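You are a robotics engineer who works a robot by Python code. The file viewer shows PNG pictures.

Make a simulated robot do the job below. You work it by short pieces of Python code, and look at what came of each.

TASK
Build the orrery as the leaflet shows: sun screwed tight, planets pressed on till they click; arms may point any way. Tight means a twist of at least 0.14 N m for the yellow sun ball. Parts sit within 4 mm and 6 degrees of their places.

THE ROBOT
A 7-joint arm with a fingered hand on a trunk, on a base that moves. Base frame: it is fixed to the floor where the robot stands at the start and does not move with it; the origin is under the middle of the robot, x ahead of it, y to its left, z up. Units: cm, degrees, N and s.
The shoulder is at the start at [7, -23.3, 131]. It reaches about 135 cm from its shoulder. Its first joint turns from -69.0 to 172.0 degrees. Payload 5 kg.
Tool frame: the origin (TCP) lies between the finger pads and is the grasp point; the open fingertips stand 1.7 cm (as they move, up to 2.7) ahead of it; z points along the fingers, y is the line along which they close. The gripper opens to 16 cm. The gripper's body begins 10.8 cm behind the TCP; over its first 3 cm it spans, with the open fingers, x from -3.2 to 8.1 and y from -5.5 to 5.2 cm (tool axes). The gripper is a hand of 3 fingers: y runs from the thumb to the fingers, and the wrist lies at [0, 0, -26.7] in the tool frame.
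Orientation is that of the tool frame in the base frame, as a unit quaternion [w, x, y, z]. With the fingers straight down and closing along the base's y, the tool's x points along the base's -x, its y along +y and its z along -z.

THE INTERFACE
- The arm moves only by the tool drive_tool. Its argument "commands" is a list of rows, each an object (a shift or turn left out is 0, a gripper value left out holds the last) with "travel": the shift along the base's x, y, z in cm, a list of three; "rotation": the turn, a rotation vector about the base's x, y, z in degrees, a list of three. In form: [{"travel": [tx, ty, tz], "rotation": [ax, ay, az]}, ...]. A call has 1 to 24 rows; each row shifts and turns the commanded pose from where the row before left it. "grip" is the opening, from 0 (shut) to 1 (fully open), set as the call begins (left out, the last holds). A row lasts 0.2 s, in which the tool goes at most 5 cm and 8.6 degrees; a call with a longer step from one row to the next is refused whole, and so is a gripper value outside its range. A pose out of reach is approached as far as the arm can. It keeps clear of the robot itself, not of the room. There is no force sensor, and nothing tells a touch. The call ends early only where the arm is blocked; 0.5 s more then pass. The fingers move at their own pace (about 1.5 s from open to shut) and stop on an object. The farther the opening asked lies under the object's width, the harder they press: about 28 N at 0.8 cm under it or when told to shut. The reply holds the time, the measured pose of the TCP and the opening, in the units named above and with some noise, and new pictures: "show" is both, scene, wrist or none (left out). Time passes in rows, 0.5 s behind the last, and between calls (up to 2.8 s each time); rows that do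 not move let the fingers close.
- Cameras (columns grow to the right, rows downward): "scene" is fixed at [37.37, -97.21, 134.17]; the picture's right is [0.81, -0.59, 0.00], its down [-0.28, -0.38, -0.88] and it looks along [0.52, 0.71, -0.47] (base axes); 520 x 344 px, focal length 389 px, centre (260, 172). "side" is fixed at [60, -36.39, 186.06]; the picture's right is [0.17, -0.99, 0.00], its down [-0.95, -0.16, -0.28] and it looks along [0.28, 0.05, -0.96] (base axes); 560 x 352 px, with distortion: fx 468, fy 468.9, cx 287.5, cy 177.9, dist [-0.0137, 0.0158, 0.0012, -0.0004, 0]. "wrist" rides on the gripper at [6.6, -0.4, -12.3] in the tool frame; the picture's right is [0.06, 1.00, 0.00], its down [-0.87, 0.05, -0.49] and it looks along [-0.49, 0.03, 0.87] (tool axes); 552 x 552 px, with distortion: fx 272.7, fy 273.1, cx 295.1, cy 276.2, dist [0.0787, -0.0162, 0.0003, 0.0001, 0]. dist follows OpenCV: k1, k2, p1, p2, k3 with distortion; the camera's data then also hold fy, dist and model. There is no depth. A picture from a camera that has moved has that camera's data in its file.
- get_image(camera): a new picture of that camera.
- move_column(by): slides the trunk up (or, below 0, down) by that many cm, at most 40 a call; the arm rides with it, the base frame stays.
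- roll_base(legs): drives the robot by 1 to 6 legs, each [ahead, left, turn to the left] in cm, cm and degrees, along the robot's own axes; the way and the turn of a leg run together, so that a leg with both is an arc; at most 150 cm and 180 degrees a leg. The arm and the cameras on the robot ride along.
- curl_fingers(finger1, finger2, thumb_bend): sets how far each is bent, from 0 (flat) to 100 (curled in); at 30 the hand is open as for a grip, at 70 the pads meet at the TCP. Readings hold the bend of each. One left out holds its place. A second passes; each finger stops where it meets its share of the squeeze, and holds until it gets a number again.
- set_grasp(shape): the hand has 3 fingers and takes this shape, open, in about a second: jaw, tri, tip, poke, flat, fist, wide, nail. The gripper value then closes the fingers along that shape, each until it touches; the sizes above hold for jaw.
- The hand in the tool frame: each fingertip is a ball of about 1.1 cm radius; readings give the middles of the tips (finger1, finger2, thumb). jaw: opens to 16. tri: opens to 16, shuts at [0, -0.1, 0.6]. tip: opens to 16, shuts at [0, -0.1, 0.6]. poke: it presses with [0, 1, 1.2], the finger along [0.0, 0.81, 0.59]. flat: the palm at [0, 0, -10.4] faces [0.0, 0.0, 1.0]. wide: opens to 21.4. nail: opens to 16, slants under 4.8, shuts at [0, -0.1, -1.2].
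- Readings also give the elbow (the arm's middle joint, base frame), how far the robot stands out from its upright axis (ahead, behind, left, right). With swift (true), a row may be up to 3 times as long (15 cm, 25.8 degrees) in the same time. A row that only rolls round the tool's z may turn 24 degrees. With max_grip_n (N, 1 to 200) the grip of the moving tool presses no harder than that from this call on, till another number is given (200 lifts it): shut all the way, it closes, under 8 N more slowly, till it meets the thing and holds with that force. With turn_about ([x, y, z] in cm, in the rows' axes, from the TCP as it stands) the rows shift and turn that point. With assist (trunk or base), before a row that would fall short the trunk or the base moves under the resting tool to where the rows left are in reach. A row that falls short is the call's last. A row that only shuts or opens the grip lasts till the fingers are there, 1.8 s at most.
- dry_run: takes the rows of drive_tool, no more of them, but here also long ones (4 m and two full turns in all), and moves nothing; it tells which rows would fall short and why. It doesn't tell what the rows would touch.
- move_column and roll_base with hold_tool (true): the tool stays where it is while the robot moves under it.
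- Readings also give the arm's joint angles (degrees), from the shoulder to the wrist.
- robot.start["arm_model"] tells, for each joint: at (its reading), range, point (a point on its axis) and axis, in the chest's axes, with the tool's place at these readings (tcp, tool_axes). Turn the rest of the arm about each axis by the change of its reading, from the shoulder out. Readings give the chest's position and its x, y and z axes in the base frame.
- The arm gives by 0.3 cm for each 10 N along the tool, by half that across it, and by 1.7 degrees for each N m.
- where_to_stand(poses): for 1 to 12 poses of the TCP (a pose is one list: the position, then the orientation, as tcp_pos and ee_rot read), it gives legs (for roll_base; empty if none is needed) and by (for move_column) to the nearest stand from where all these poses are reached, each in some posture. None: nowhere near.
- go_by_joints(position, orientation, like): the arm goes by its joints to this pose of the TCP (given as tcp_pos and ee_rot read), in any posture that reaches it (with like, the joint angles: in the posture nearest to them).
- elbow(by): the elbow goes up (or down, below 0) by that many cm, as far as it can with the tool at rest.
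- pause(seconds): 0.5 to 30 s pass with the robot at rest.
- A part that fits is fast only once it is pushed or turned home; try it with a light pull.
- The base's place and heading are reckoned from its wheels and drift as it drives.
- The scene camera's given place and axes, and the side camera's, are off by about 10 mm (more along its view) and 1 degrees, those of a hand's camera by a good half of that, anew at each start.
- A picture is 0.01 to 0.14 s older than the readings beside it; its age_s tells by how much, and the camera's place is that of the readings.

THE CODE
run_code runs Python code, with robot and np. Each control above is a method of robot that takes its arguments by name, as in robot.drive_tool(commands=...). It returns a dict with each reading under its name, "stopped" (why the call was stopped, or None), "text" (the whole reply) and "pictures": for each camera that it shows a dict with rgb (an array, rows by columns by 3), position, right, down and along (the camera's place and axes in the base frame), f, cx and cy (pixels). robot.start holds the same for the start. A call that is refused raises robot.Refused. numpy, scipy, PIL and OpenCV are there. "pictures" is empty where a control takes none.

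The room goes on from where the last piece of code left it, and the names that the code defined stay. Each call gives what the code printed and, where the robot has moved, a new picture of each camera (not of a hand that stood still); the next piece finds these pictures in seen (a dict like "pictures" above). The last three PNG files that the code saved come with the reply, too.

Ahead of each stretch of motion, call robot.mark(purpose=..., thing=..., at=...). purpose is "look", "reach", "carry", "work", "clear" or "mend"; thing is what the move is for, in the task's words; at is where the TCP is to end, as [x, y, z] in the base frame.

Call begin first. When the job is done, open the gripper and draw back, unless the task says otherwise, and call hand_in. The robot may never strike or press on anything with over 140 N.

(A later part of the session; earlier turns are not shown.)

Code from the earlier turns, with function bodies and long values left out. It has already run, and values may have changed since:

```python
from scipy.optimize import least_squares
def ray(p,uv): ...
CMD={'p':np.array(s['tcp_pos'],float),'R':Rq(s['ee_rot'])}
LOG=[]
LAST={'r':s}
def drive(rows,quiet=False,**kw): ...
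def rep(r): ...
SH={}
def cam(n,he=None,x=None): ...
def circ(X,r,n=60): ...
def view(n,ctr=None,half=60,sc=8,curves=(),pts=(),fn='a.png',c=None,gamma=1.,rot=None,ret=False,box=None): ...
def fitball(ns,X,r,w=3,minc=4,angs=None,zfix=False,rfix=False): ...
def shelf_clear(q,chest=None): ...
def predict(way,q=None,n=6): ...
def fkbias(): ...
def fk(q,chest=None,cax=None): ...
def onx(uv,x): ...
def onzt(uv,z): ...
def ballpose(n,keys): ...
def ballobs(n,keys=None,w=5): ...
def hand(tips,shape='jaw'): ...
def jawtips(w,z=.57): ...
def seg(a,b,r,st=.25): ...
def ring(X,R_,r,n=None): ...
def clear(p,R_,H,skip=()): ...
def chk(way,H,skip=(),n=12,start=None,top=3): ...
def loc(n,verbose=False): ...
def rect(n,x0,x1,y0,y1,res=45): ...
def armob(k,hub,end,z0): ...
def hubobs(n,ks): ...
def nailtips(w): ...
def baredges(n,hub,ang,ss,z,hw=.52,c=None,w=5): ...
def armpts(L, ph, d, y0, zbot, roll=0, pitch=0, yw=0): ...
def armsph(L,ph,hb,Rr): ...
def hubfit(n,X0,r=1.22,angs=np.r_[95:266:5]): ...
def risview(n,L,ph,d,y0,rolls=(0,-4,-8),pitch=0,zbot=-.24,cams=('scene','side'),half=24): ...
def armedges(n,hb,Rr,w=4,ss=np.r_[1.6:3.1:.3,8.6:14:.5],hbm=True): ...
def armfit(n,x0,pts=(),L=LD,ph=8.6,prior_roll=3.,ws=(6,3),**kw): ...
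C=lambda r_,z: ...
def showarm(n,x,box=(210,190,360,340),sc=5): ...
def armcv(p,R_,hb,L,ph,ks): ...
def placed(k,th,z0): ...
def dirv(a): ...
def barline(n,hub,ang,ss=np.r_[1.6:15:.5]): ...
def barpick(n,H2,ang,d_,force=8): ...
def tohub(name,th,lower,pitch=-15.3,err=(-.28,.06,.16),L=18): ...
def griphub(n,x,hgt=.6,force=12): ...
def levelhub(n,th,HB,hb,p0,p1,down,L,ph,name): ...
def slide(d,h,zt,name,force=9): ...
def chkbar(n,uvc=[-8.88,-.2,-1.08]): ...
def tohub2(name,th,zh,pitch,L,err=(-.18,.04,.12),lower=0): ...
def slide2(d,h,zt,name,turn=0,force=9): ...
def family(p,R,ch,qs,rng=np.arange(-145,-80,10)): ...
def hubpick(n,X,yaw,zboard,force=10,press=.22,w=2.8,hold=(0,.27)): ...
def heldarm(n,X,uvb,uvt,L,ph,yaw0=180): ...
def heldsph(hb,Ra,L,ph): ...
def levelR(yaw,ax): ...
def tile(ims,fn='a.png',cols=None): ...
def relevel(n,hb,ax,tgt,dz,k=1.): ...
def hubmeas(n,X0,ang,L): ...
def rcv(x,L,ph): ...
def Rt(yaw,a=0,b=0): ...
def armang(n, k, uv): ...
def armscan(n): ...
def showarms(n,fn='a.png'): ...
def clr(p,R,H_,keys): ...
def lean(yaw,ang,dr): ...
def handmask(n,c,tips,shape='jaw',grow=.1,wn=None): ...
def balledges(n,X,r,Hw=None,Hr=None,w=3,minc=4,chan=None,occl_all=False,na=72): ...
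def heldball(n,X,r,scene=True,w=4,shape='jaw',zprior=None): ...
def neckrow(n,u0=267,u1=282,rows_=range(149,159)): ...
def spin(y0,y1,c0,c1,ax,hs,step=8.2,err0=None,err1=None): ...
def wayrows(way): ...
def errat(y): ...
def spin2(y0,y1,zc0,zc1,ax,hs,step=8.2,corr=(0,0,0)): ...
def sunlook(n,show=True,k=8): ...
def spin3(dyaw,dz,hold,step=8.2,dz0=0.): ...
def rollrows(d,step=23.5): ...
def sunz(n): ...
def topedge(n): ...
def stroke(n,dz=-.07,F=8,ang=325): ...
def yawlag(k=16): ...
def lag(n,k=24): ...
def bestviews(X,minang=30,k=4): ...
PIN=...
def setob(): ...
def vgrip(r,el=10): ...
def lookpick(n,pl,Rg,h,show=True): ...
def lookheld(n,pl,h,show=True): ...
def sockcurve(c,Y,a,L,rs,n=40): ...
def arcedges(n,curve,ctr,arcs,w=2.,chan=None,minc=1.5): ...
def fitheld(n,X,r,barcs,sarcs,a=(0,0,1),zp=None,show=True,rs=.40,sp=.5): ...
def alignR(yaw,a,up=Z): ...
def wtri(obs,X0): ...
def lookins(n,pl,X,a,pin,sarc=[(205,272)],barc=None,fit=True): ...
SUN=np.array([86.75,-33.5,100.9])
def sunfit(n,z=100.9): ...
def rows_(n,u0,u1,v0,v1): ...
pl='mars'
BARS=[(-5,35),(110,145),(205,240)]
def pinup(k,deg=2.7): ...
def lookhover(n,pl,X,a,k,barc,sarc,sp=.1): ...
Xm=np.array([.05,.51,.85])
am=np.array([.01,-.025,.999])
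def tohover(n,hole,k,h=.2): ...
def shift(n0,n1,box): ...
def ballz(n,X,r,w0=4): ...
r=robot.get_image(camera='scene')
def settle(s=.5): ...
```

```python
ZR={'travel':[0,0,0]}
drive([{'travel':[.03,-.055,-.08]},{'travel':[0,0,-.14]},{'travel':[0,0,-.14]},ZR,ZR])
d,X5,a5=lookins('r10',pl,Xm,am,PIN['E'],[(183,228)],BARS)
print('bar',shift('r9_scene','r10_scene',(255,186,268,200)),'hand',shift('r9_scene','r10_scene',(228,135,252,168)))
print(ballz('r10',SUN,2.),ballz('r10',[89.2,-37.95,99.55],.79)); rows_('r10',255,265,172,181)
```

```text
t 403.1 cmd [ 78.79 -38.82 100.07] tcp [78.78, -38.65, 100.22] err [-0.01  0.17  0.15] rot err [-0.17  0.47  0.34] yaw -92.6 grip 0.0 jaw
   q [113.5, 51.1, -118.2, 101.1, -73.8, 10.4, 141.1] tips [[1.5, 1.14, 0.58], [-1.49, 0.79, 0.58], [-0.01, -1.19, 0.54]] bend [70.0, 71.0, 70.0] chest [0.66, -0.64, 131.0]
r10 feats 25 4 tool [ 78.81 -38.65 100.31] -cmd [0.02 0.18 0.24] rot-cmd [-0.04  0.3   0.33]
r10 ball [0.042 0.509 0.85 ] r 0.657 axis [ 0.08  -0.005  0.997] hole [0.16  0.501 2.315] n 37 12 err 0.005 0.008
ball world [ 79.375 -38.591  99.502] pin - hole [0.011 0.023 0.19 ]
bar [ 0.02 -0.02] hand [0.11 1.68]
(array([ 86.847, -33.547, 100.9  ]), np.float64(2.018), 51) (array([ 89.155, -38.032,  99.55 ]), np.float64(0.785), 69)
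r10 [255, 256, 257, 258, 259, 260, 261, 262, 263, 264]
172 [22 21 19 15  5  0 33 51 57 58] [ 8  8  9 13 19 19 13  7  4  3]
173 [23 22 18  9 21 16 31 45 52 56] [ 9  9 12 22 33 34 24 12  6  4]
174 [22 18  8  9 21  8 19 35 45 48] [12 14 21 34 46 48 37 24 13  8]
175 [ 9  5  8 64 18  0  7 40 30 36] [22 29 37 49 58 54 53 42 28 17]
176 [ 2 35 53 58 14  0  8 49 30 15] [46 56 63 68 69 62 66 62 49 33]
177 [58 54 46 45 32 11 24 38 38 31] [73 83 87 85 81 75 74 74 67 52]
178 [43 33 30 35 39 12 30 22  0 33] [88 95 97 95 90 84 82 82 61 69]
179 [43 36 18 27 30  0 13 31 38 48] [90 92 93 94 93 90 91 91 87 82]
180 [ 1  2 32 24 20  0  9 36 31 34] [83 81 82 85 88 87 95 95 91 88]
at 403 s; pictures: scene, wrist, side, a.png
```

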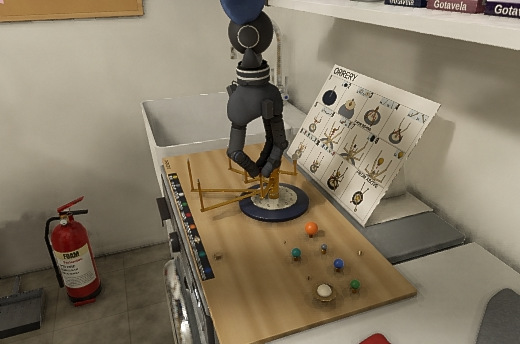

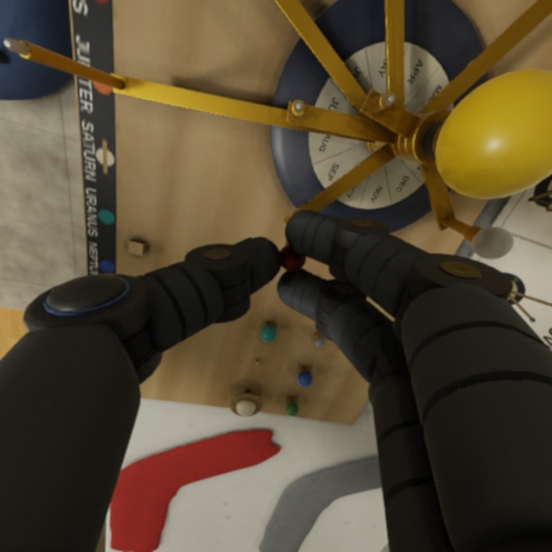

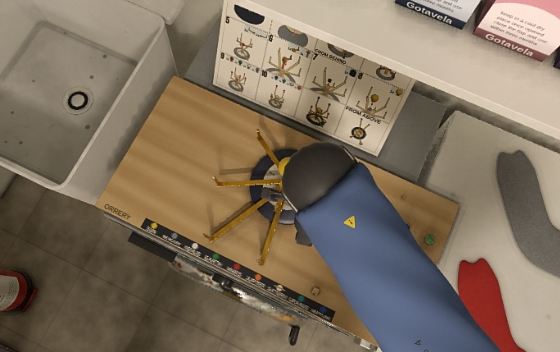

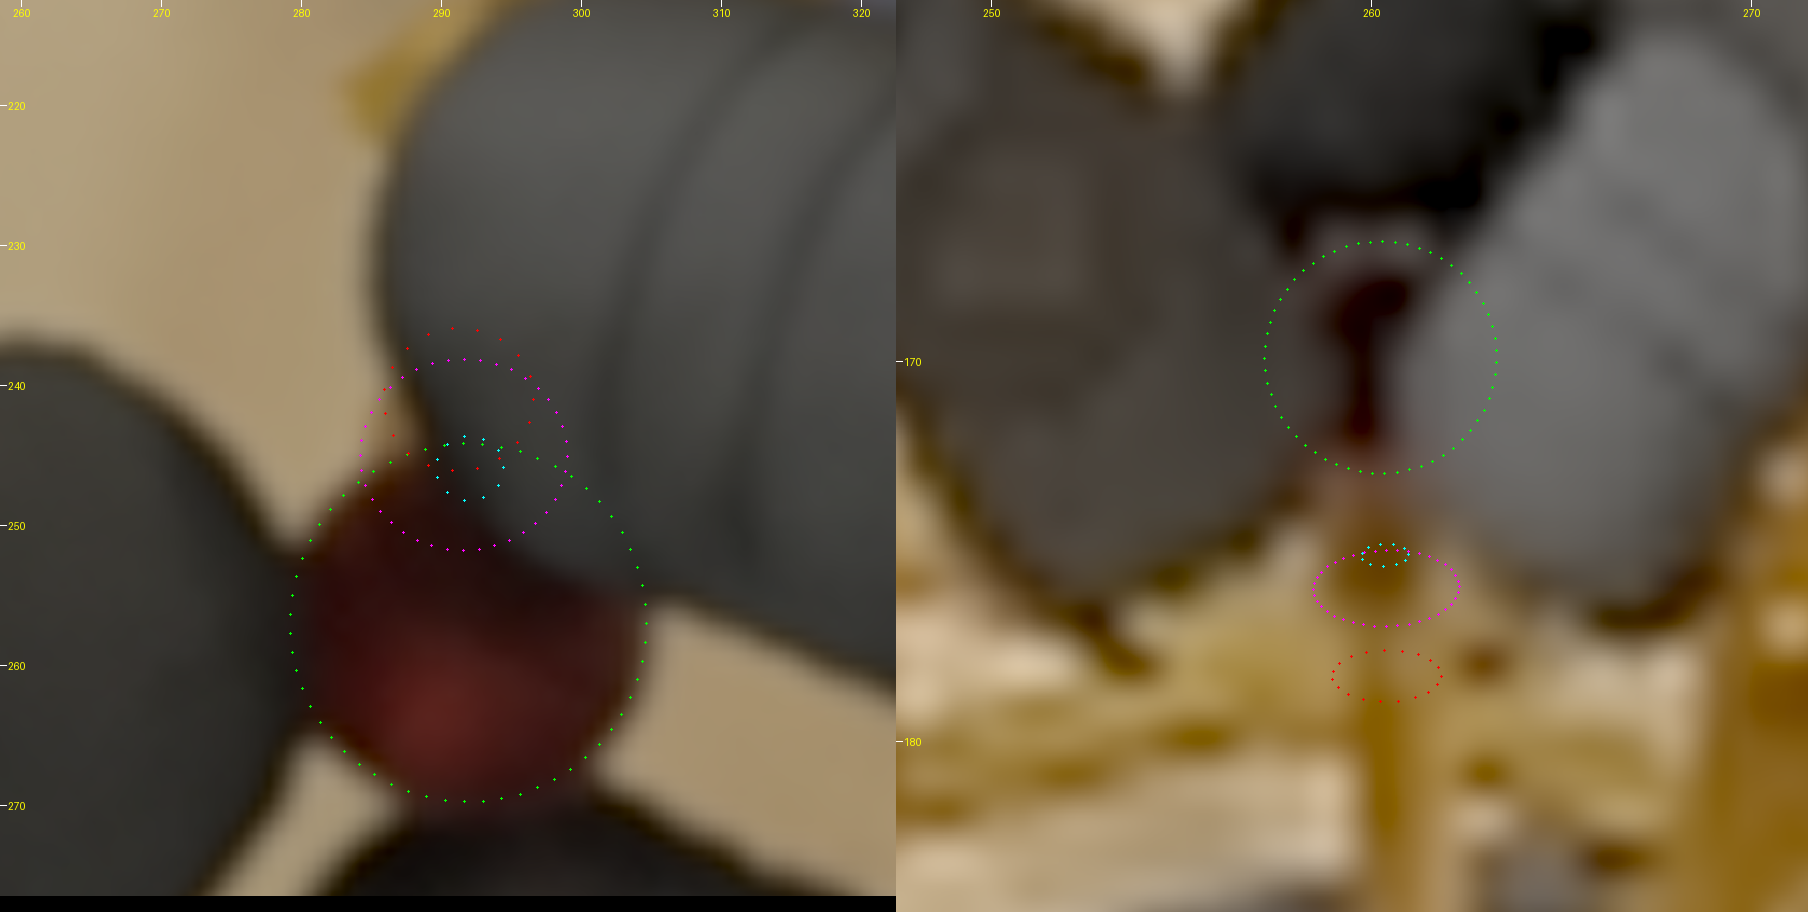

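```python
robot.mark(purpose='work',thing='Mars (red planet)',at=[float(x) for x in CMD['p']+[0,0,-.72]])
drive([{'travel':[.01,.01,-.25]},{'travel':[0,0,-.27]},{'travel':[0,0,-.2]},ZR])
d,X5,a5=lookins('r11',pl,Xm,am,PIN['E'],[(183,228)],BARS)
print('bar',shift('r9_scene','r11_scene',(255,186,268,200)),'hand',shift('r10_scene','r11_scene',(228,135,252,168)) )
print(ballz('r11',SUN,2.)); rows_('r11',255,265,174,184)
```

```text
t 404.0 cmd [ 78.8  -38.81  99.35] tcp [78.74, -38.68, 99.63] err [-0.06  0.13  0.28] rot err [-0.17  0.47  0.34] yaw -92.6 grip 0.0 jaw
   q [112.9, 51.1, -118.2, 101.0, -73.5, 10.1, 141.1] tips [[1.5, 1.14, 0.58], [-1.49, 0.79, 0.58], [-0.01, -1.19, 0.54]] bend [70.0, 71.0, 70.0] chest [0.51, -0.71, 130.92]
r11 feats 25 4 tool [ 78.82 -38.68  99.62] -cmd [0.02 0.13 0.27] rot-cmd [-0.02  0.46  0.29]
r11 ball [-0.021  0.476  0.85 ] r 0.658 axis [ 0.012 -0.008  1.   ] hole [-0.003  0.464  2.32 ] n 37 11 err 0.005 0.003
ball world [ 79.382 -38.629  98.807] pin - hole [0.008 0.061 0.885]
bar [ 0.38 -0.06] hand [0.01 2.82]
(array([ 86.863, -33.559, 100.9  ]), np.float64(2.014), 45)
r11 [255, 256, 257, 258, 259, 260, 261, 262, 263, 264]
174 [27 26 26 26 19  4 52 54 61 61] [7 7 6 7 8 7 5 3 2 3]
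175 [27 27 26 21 13  2 50 52 60 59] [ 7  6  7 11 16 16 10  5  3  3]
176 [26 26 23 16 42 16 32 48 56 59] [ 7  8 12 22 32 31 20 10  5  4]
177 [25 22 13 15 22  1 25 39 49 50] [ 9 13 22 38 50 47 35 21 12  7]
178 [15  8  7 47 13  0  7 26 32 30] [19 28 42 58 67 53 53 41 30 20]
179 [ 4 23 46 38  3 10  0 18 58 28] [40 53 66 77 80 77 68 66 58 46]
180 [51 37 51 39 20 11 12 41 58 63] [61 71 78 82 84 84 84 82 79 73]
181 [73 70 82 83 80 14  8  2  3 41] [67 73 76 77 79 84 86 84 81 80]
182 [71 65 85 87 86 13 12 52 91 35] [66 68 69 69 73 81 84 77 67 64]
183 [ 70  73  88 106  98  22  12  28  36  40] [60 58 55 54 61 75 81 68 47 37]
at 404 s; pictures: scene, wrist, side, a.png
```

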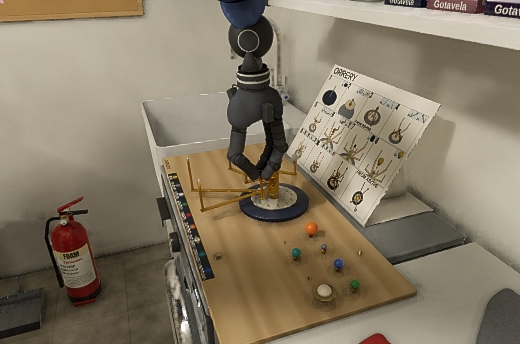

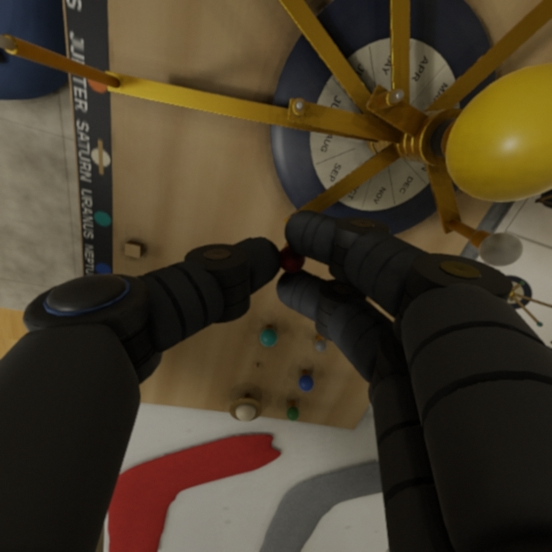

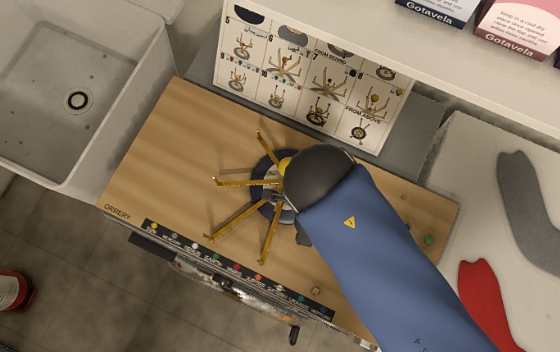

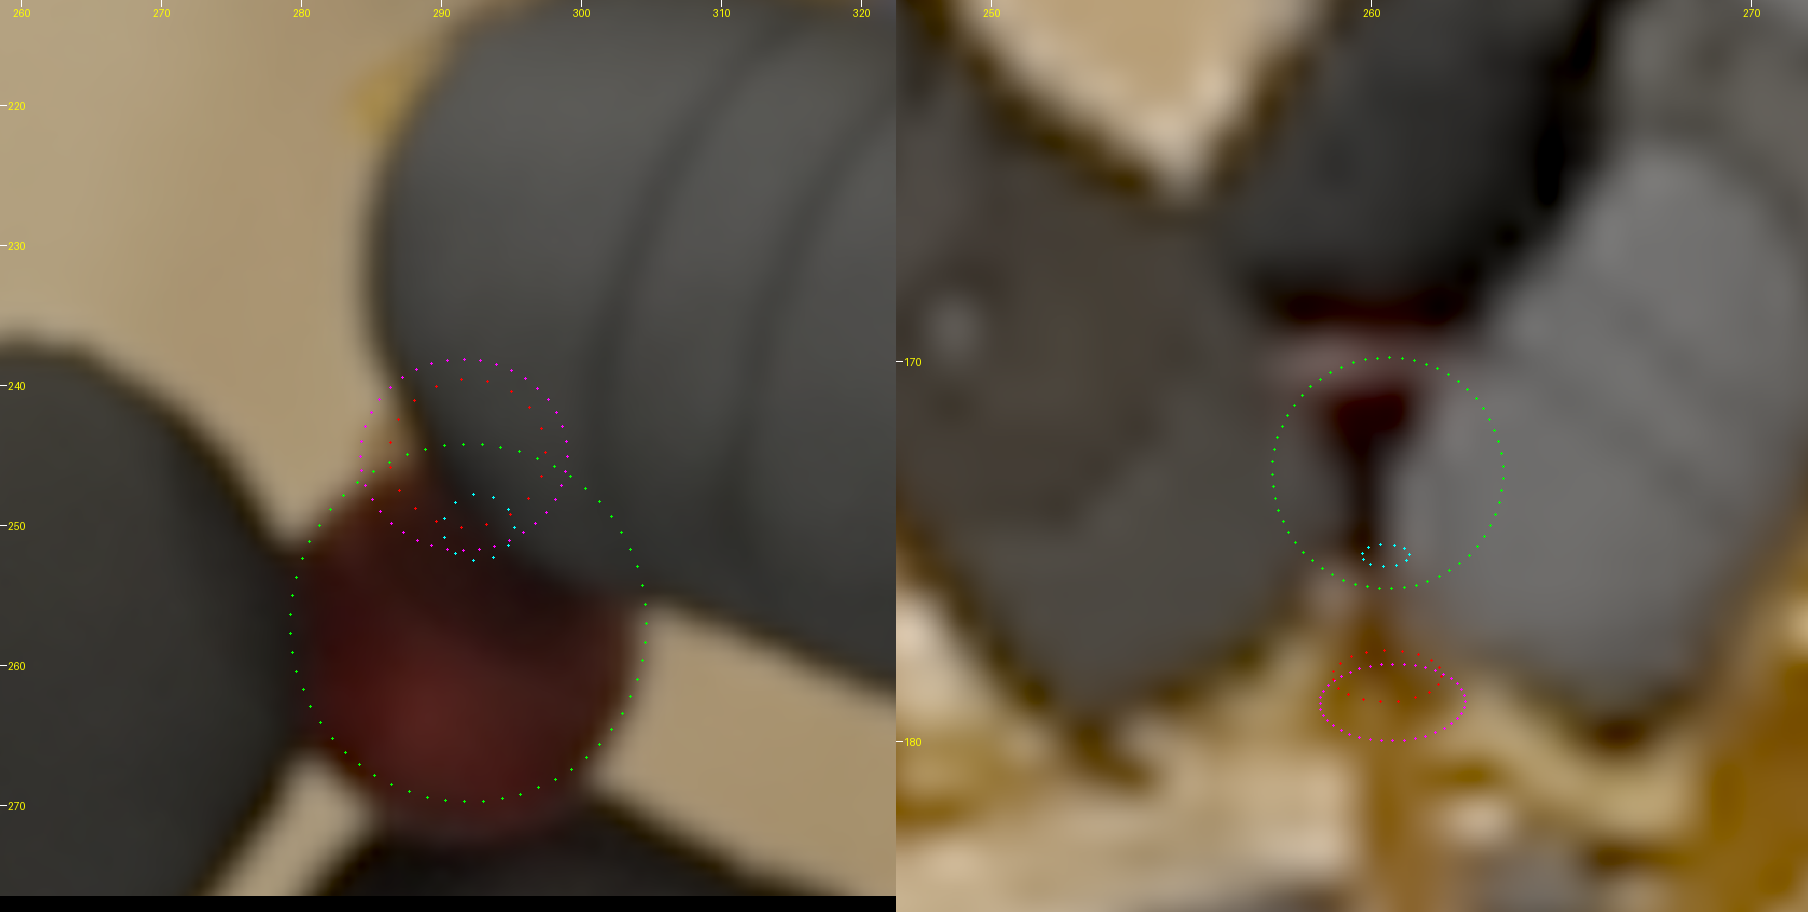

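```python
drive([{'travel':[0,0,.17]},{'travel':[0,0,.18]},ZR])
d,X5,a5=lookins('r12',pl,Xm,am,PIN['E'],[(183,228)],BARS)
print('bar',shift('r11_scene','r12_scene',(255,190,268,201)),'hand',shift('r11_scene','r12_scene',(228,135,252,168)) )
rows_('r12',255,265,174,184)
tile([view(n+'_scene',box=(246,162,276,202),sc=20,gamma=.8,ret=True) for n in ('r10','r11','r12')],'b.png')
```

```text
t 404.7 cmd [ 78.8  -38.81  99.7 ] tcp [78.72, -38.7, 99.68] err [-0.08  0.11 -0.02] rot err [-0.17  0.47  0.34] yaw -92.6 grip 0.0 jaw
   q [113.0, 51.2, -118.1, 101.1, -73.7, 10.1, 141.0] tips [[1.5, 1.14, 0.58], [-1.49, 0.79, 0.58], [-0.01, -1.19, 0.54]] bend [70.0, 71.0, 70.0] chest [0.58, -0.65, 130.96]
r12 feats 26 4 tool [ 78.84 -38.71  99.82] -cmd [0.05 0.1  0.12] rot-cmd [-0.03  0.4   0.32]
r12 ball [0.034 0.529 0.85 ] r 0.658 axis [-0.002 -0.029  1.   ] hole [0.031 0.487 2.319] n 37 11 err 0.004 0.004
ball world [ 79.412 -38.659  99.007] pin - hole [-0.023  0.091  0.685]
bar [0.05 0.06] hand [ 0.24 -0.5 ]
r12 [255, 256, 257, 258, 259, 260, 261, 262, 263, 264]
174 [26 26 26 27 24  0 26 53 54 60] [7 7 6 7 8 7 5 3 2 2]
175 [29 27 25 21 14  0 19 52 54 58] [ 7  7  8 12 16 10 11  6  3  2]
176 [27 25 17 12 26  0  2 43 50 55] [ 8 10 16 25 32 23 24 15  8  4]
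177 [25 17  9 31 28  0 10 36 35 44] [10 18 32 46 51 46 42 32 21 12]
178 [15  9 49 89 25  0  5 24 19 24] [20 34 53 67 67 48 60 55 45 34]
179 [ 1  6 24 10  0  0  5 10 55 56] [39 54 70 78 76 65 74 75 72 64]
180 [53 47 42 35 33 12 12 36 48 49] [59 69 76 80 79 79 82 85 87 85]
181 [79 72 84 85 89 15  6 25  1 33] [68 72 75 76 77 80 85 86 84 85]
182 [69 65 84 86 91 28  9 35 81 37] [67 68 69 70 72 78 85 81 70 65]
183 [ 70  72  82 105  97  39  14  34  34  39] [61 58 56 54 59 72 82 74 51 38]
at 405 s; pictures: scene, wrist, side, a.png, b.png
```

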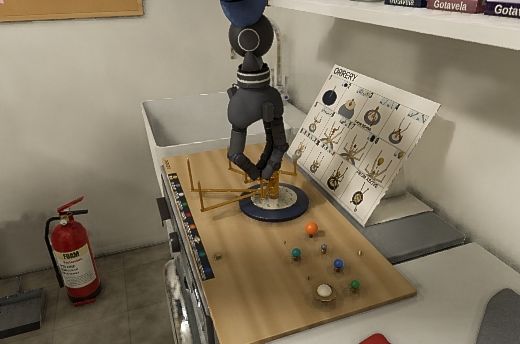

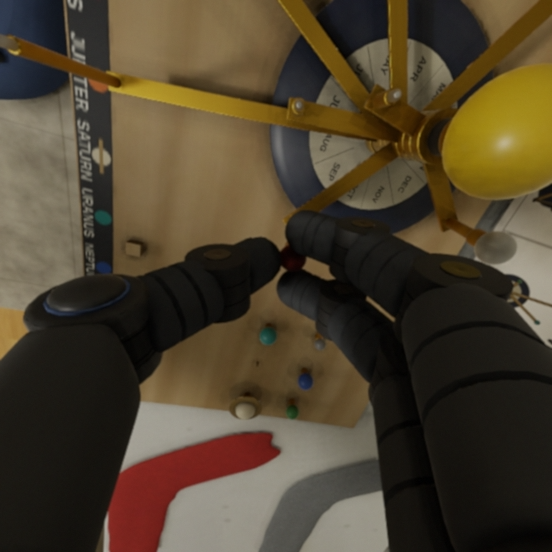

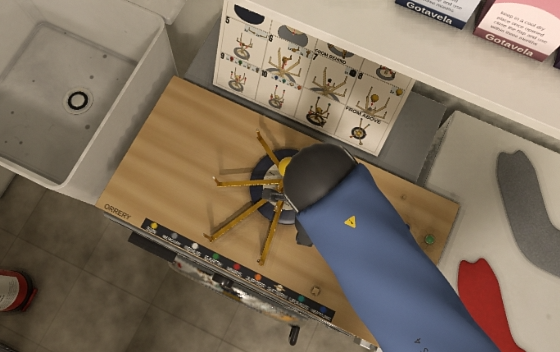

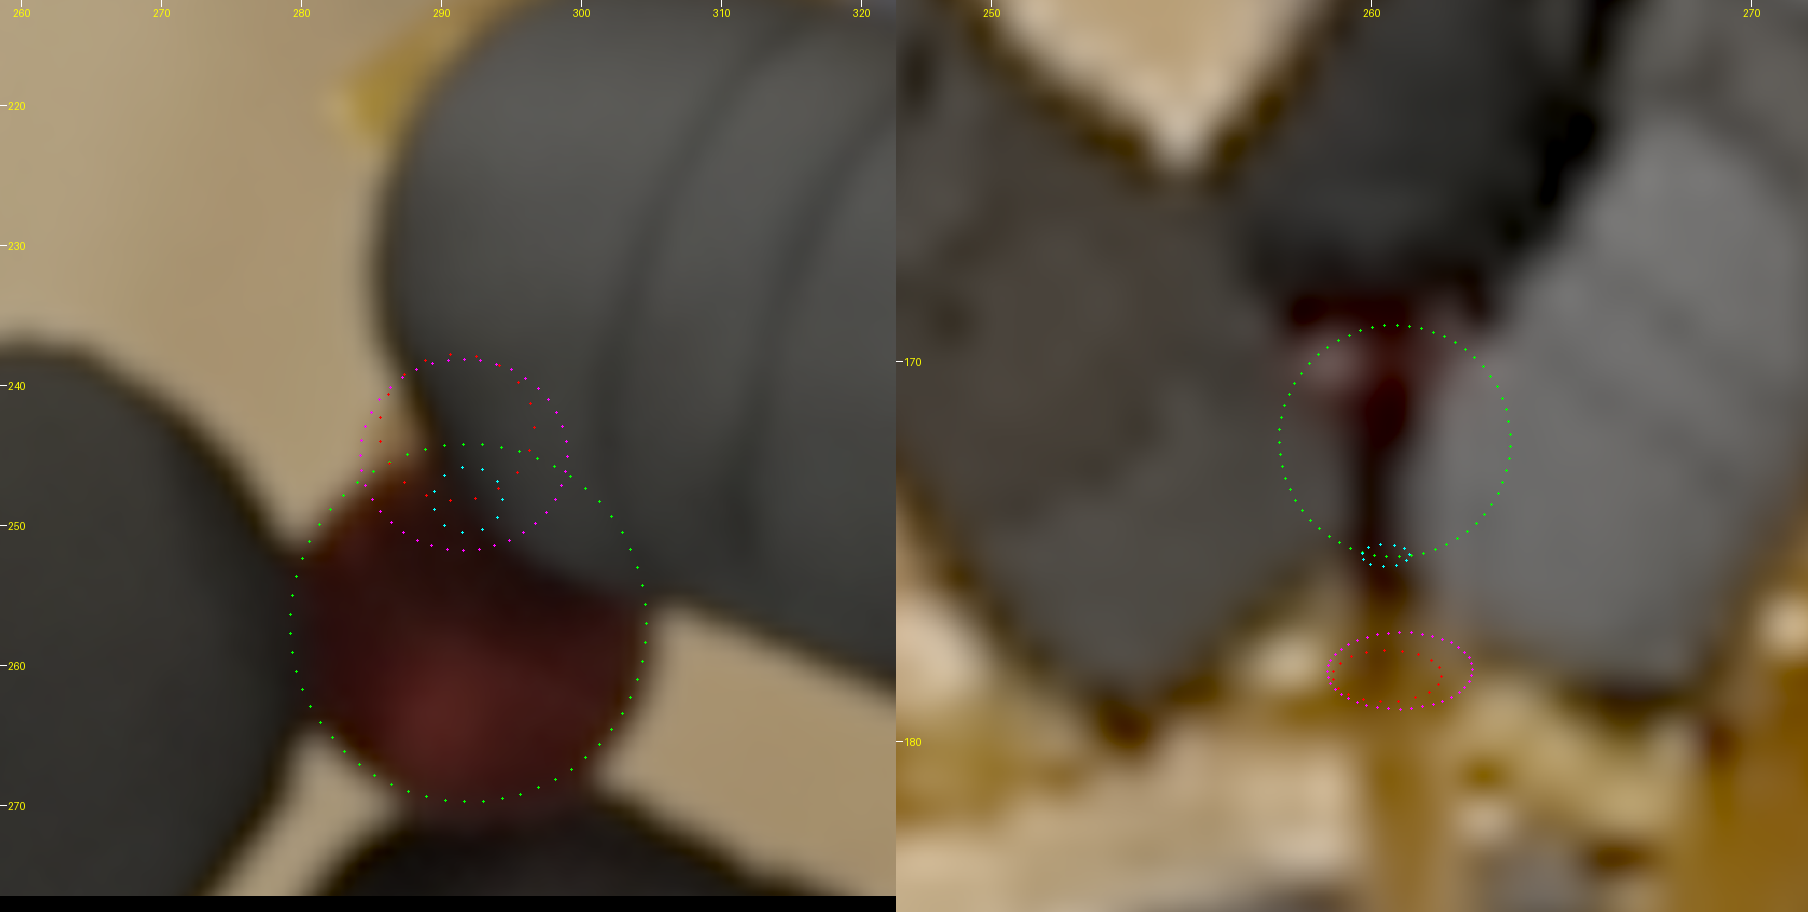

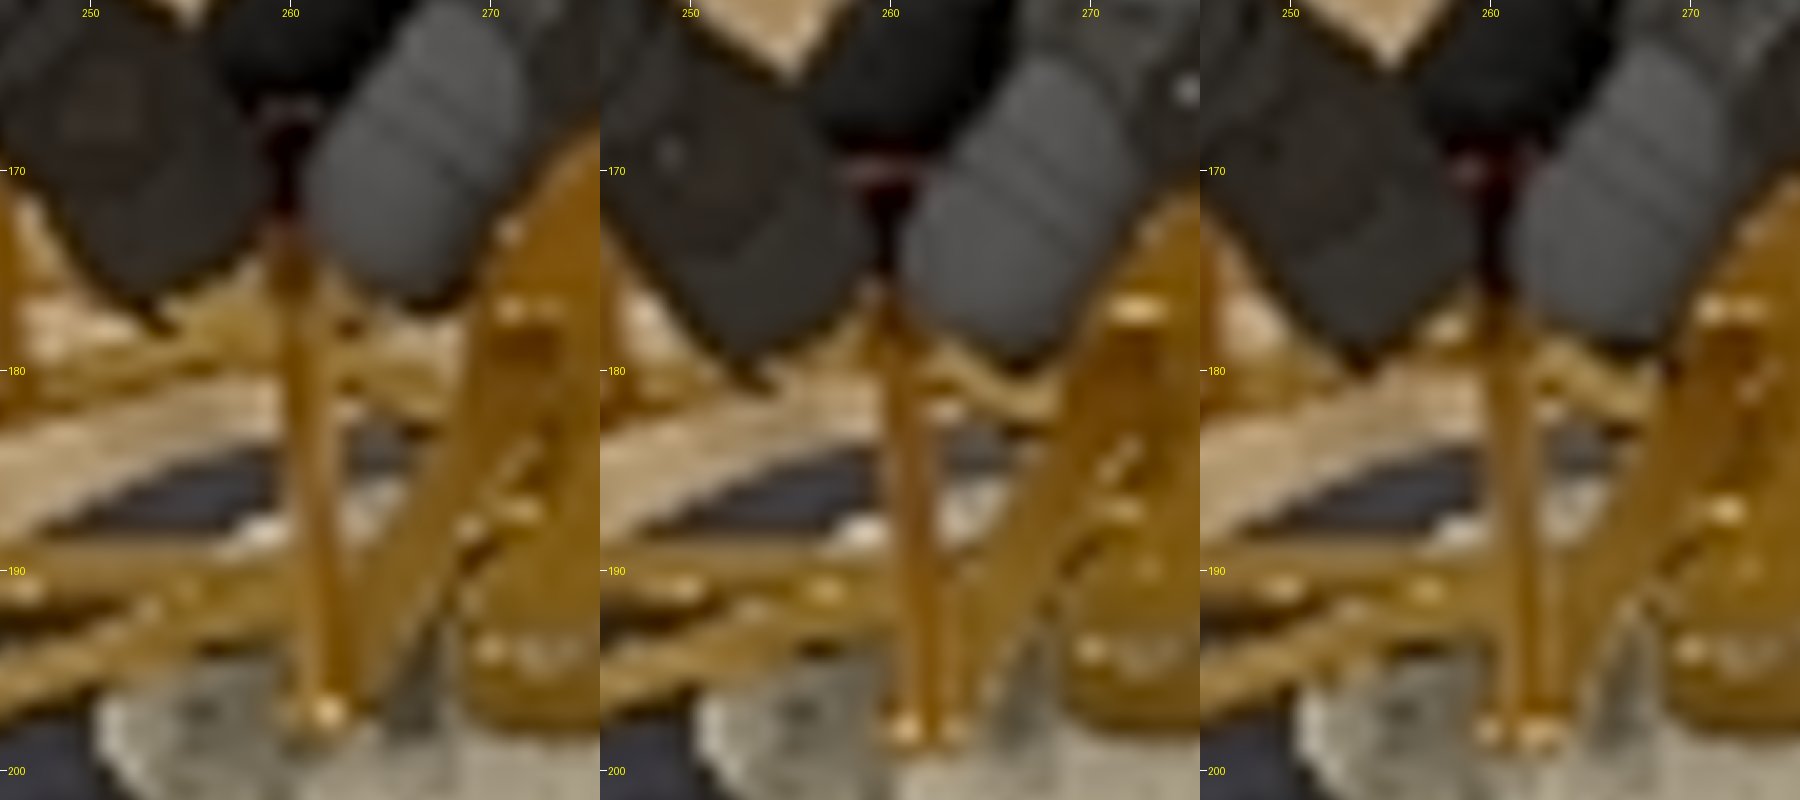

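```python
drive([{'travel':[0,0,.25]},ZR,ZR])
d,X5,a5=lookins('r13',pl,Xm,am,PIN['E'],[(183,228)],BARS)
print('bar',shift('r12_scene','r13_scene',(256,193,268,201)),'hand',shift('r12_scene','r13_scene',(228,135,252,168)) )
rows_('r13',255,265,174,184)
tile([view(n+'_scene',box=(246,162,276,202),sc=20,gamma=.8,ret=True) for n in ('r11','r12','r13')],'b.png')
```

```text
t 405.5 cmd [ 78.8  -38.81  99.95] tcp [78.78, -38.71, 99.83] err [-0.02  0.1  -0.12] rot err [-0.17  0.47  0.34] yaw -92.6 grip 0.0 jaw
   q [114.2, 51.0, -119.2, 101.1, -73.2, 10.8, 141.2] tips [[1.46, 1.23, 0.57], [-1.49, 0.79, 0.58], [0.02, -1.12, 0.48]] bend [69.0, 71.0, 70.0] chest [0.56, -0.66, 130.62]
r13 feats 23 4 tool [ 78.85 -38.68 100.1 ] -cmd [0.05 0.14 0.15] rot-cmd [-0.05  0.29  0.37]
r13 ball [0.051 0.601 0.85 ] r 0.652 axis [-0.008 -0.044  0.999] hole [0.039 0.536 2.319] n 37 11 err 0.004 0.003
ball world [ 79.417 -38.624  99.288] pin - hole [-0.031  0.056  0.404]
bar [0.41 0.45] hand [ 0.01 -1.2 ]
r13 [255, 256, 257, 258, 259, 260, 261, 262, 263, 264]
174 [23 22 19 12  9  9 24 46 47 54] [ 8  8 10 15 22 25 20 11  5  4]
175 [22 18 10  6 40  7  2 33 42 46] [10 13 19 29 39 40 32 20 11  7]
176 [14  4  1 24 35  5  0 25 24 25] [18 26 38 51 59 57 39 38 26 17]
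177 [ 9 15 34 47 29  2  0  6 23 17] [37 50 63 73 75 71 65 58 48 37]
178 [ 63  59  45  30  21  19   4  11  78 104] [59 70 79 83 82 79 77 74 70 61]
179 [32  8  0  0 14 31 12  2 37 51] [70 75 74 82 84 83 85 85 84 80]
180 [45 63 76 35 23 19  7  0 34 37] [72 72 75 80 82 84 88 89 89 89]
181 [67 75 83 82 87 52 12  1 10 31] [70 70 72 75 78 82 85 85 83 85]
182 [63 71 81 87 91 58 15 13 86 34] [67 67 68 69 71 76 81 78 68 65]
183 [ 66  76  84 102  98  49  23  14  34  33] [60 58 55 54 56 66 76 69 50 38]
at 406 s; pictures: scene, wrist, side, a.png, b.png
```

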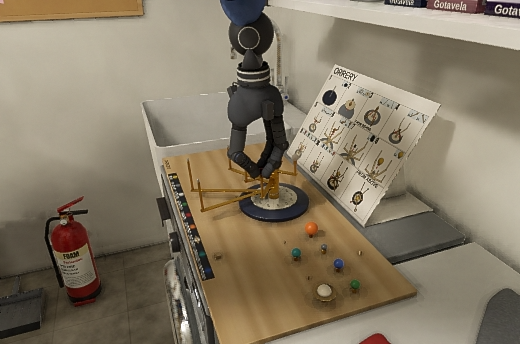

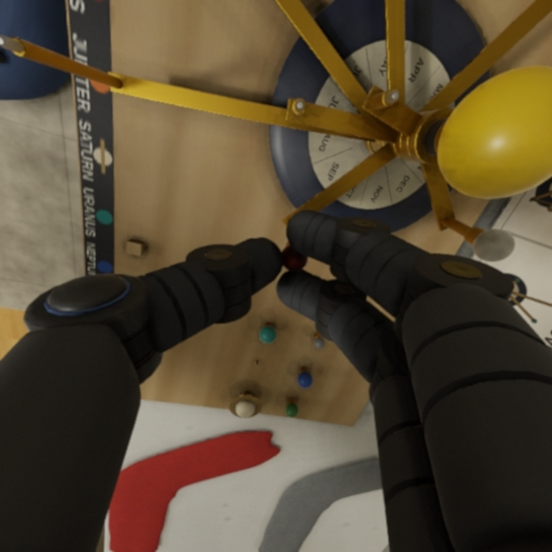

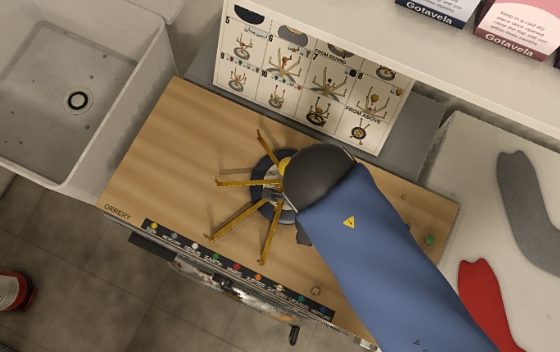

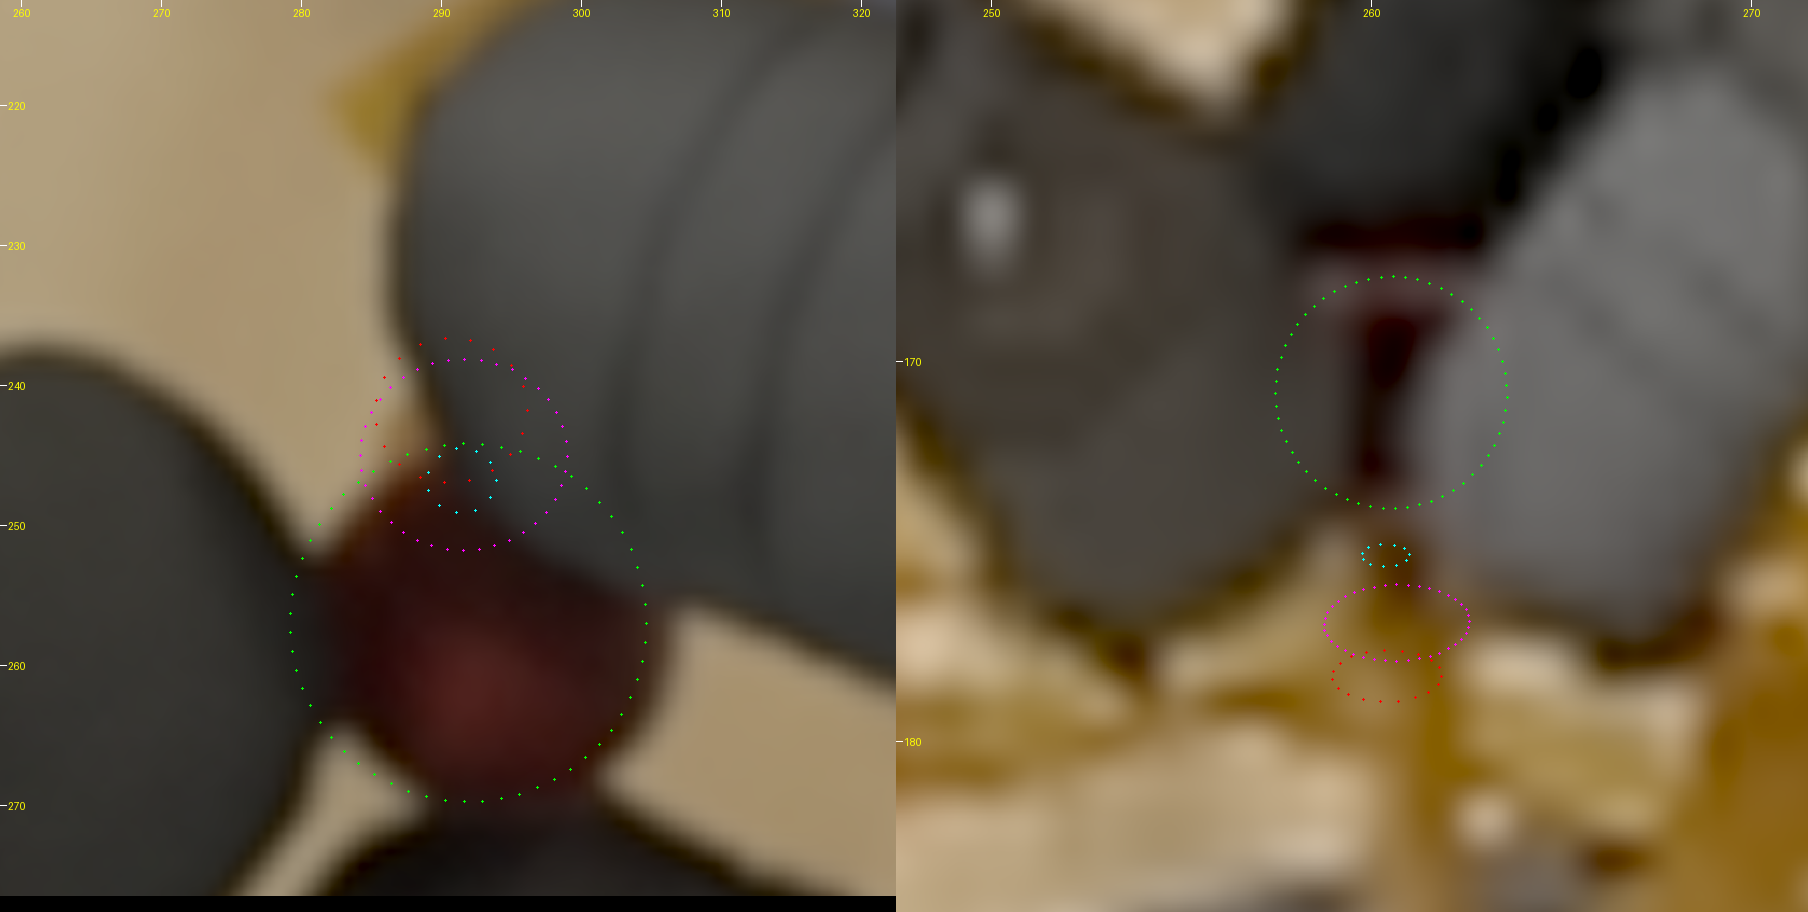

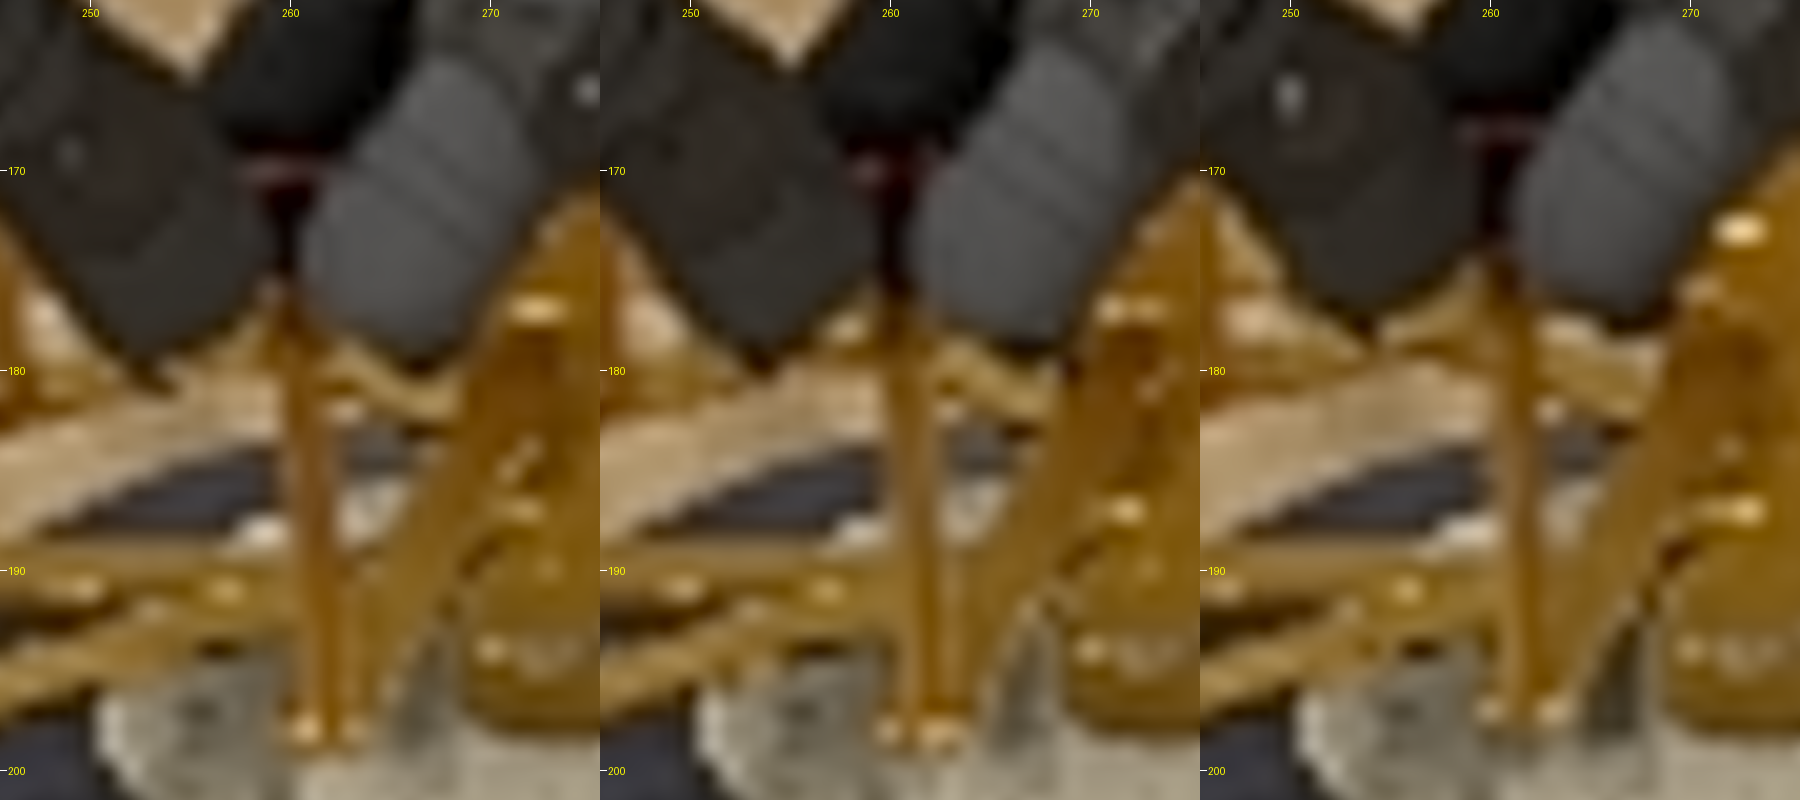

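```python
for n in ('r5','r9','r10','r11','r12','r13'):
    f=SH[n+'_scene']['f32']; g=(f[196:203,260:265,0]-f[196:203,260:265,2]).mean(1); b=f[196:203,260:265,2].mean(1)
    print(n,g.round(),b.round(),'edge',round(float(197.5+((g[2:]-g[-1])/(g[:2].mean()-g[-1])).sum()),2))
tile([view(n+'_scene',box=(252,170,270,186),sc=26,gamma=.8,ret=True) for n in ('r10','r11','r12','r13')],'b.png')
tile([view(n,box=(276,195,326,230),sc=9,gamma=.8,ret=True,curves=[circ(PIN['E']-pinup('E')*5.1,.4,12)]) for n in ('r10','r11','r12','r13')],'a.png')
```

```text
r5 [82. 71. 50. 35. 31. 34. 36.] [ 24.  46.  52.  54.  83.  99. 104.] edge 197.66
r9 [84. 73. 51. 35. 31. 33. 35.] [ 23.  48.  51.  54.  83.  97. 103.] edge 197.71
r10 [81. 76. 58. 40. 33. 34. 35.] [ 21.  48.  52.  57.  85.  99. 103.] edge 198.01
r11 [83. 85. 81. 64. 45. 37. 37.] [ 23.  21.  59.  47.  95. 108. 108.] edge 199.23
r12 [83. 85. 79. 58. 40. 35. 36.] [ 23.  13.  65.  57.  89.  99. 105.] edge 198.91
r13 [80. 71. 51. 35. 31. 33. 35.] [ 25.  62.  43.  58.  85. 100. 103.] edge 197.73
at 406 s; pictures: b.png, a.png
```

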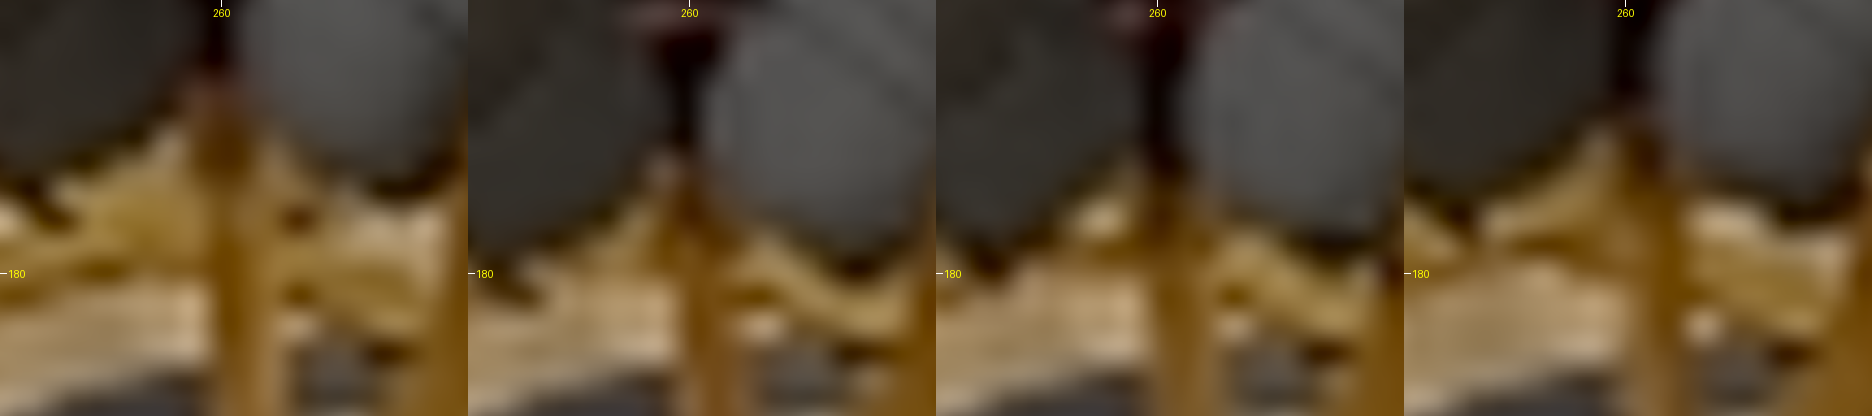

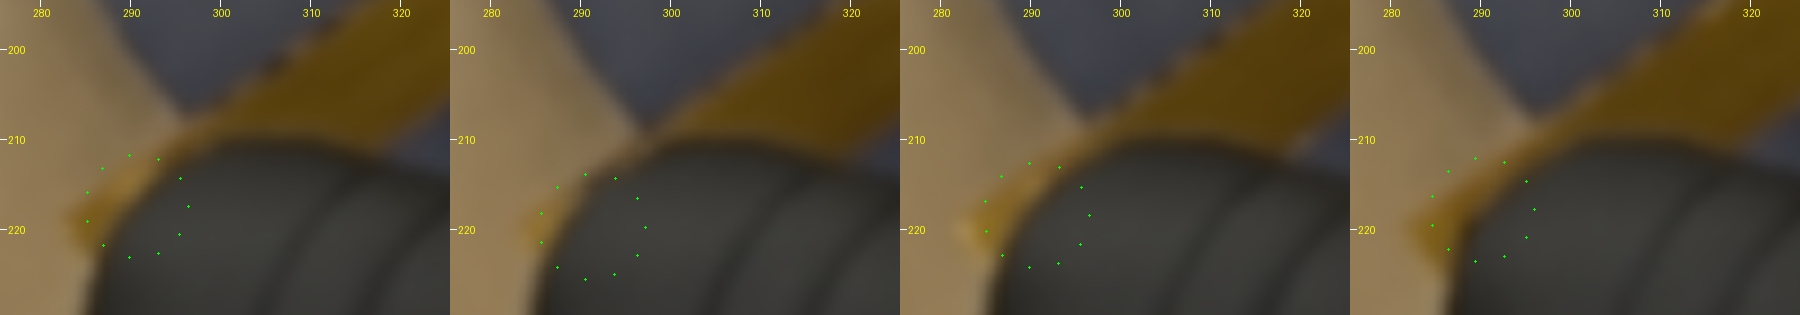

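```python
for n in ('q0','q5','q6','q7','q8','q9','q10','q11','q12','r0','r13'):
    f=SH[n+'_scene']['f32']; b=f[172:180,290:296,2].mean(1); b2=np.minimum(f[172:180,290:296,2],80).mean(1); top=f[167:175,288:292,2].mean(1)
    print(n,top.round(),b.round())
tile([view(n+'_scene',box=(286,150,304,180),sc=17,gamma=.8,ret=True) for n in ('q0','q6','q9','q10','q12','r0')],'b.png')
```

```text
q0 [73. 75. 75. 77. 58. 24. 50. 20.] [23. 36. 46. 52. 66. 69. 71. 71.]
q5 [74. 76. 76. 78. 59. 23. 45. 22.] [20. 30. 79. 47. 65. 70. 72. 72.]
q6 [74. 76. 76. 78. 59. 23. 45. 23.] [21. 30. 79. 48. 65. 70. 72. 72.]
q7 [75. 75. 76. 78. 83. 53. 15. 58.] [59. 20. 15. 27. 52. 73. 73. 73.]
q8 [75. 75. 76. 79. 81. 27. 19. 49.] [40. 20. 24. 38. 72. 71. 73. 73.]
q9 [60. 85. 77. 78. 81. 81. 29. 20.] [58. 41. 17. 26. 54. 59. 70. 72.]
q10 [69. 82. 77. 77. 81. 81. 27. 24.] [59. 38. 15. 48. 30. 66. 71. 72.]
q11 [75. 75. 76. 81. 57. 18. 43. 40.] [17. 17. 41. 55. 66. 69. 71. 71.]
q12 [75. 77. 77. 83. 41. 26. 16. 62.] [18. 50. 26. 62. 67. 69. 71. 71.]
r0 [75. 75. 76. 78. 73. 28. 30. 14.] [27. 21. 52. 48. 66. 70. 71. 71.]
r13 [74. 76. 76. 78. 77. 33. 28. 16.] [35. 22. 15. 42. 67. 69. 71. 70.]
at 406 s; pictures: b.png
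```

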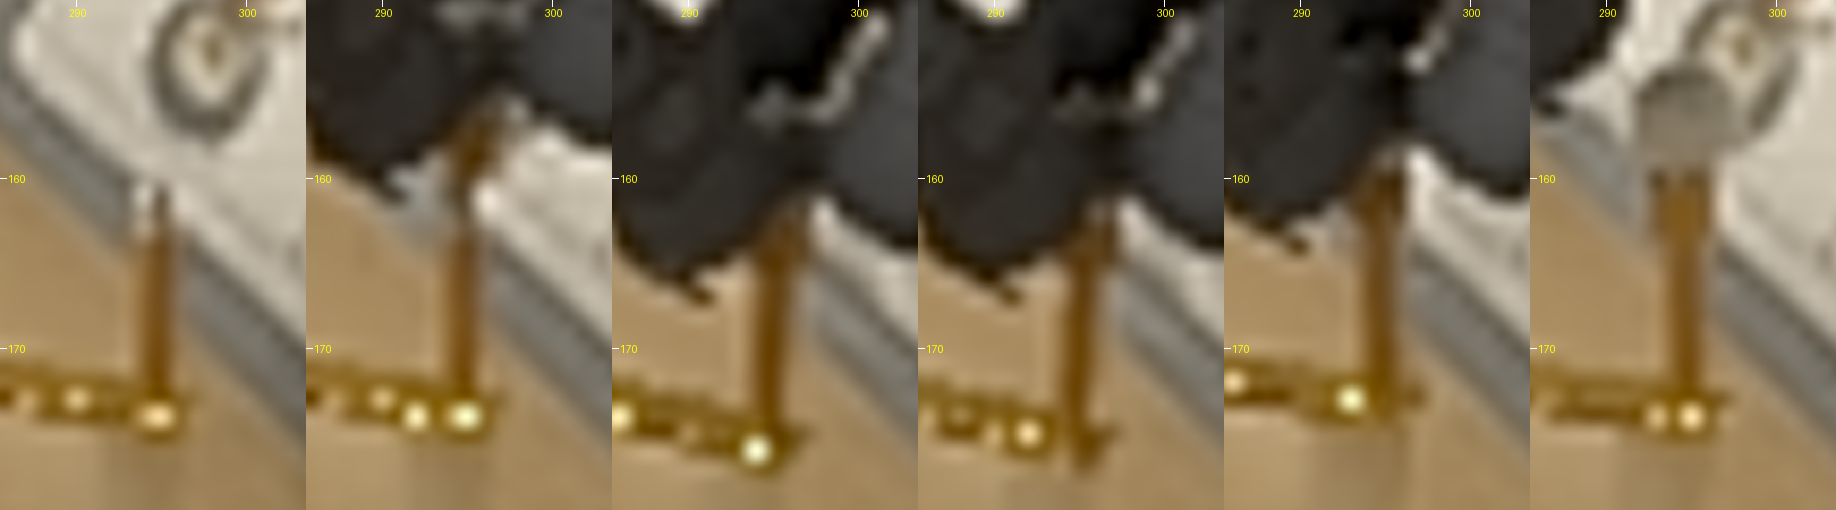

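```python
drive([{'travel':[.07,.05,.3]},ZR,ZR])
d,X5,a5=lookins('r14',pl,Xm,am,PIN['E'],[(183,228)],BARS)
for n in ('r13','r14'):
    f=SH[n+'_scene']['f32']; g=(f[194:203,260:265,0]-f[194:203,260:265,2]).mean(1); print(n,g.round())
print('hand',shift('r13_scene','r14_scene',(228,135,252,168)) )
tile([view(n+'_scene',box=(246,162,276,202),sc=20,gamma=.8,ret=True) for n in ('r9','r13','r14')],'b.png')
```

```text
t 406.3 cmd [ 78.87 -38.76 100.25] tcp [78.78, -38.51, 100.26] err [-0.09  0.25  0.01] rot err [-0.17  0.47  0.34] yaw -92.6 grip 0.0 jaw
   q [114.3, 50.9, -119.1, 101.1, -73.5, 11.0, 141.3] tips [[1.52, 1.15, 0.74], [-1.49, 0.79, 0.58], [0.05, -1.14, 0.4]] bend [69.0, 71.0, 70.0] chest [0.56, -0.66, 130.62]
r14 feats 24 4 tool [ 78.88 -38.57 100.39] -cmd [0.01 0.19 0.14] rot-cmd [-0.08  0.35  0.34]
r14 ball [0.082 0.628 0.85 ] r 0.646 axis [-0.007 -0.06   0.998] hole [0.071 0.54  2.317] n 37 12 err 0.005 0.004
ball world [ 79.448 -38.519  99.577] pin - hole [-0.061 -0.048  0.114]
r13 [84. 82. 80. 71. 51. 35. 31. 33. 35.]
r14 [88. 82. 69. 48. 31. 27. 29. 32. 35.]
hand [-0.16 -1.41]
at 406 s; pictures: scene, wrist, side, a.png, b.png
```

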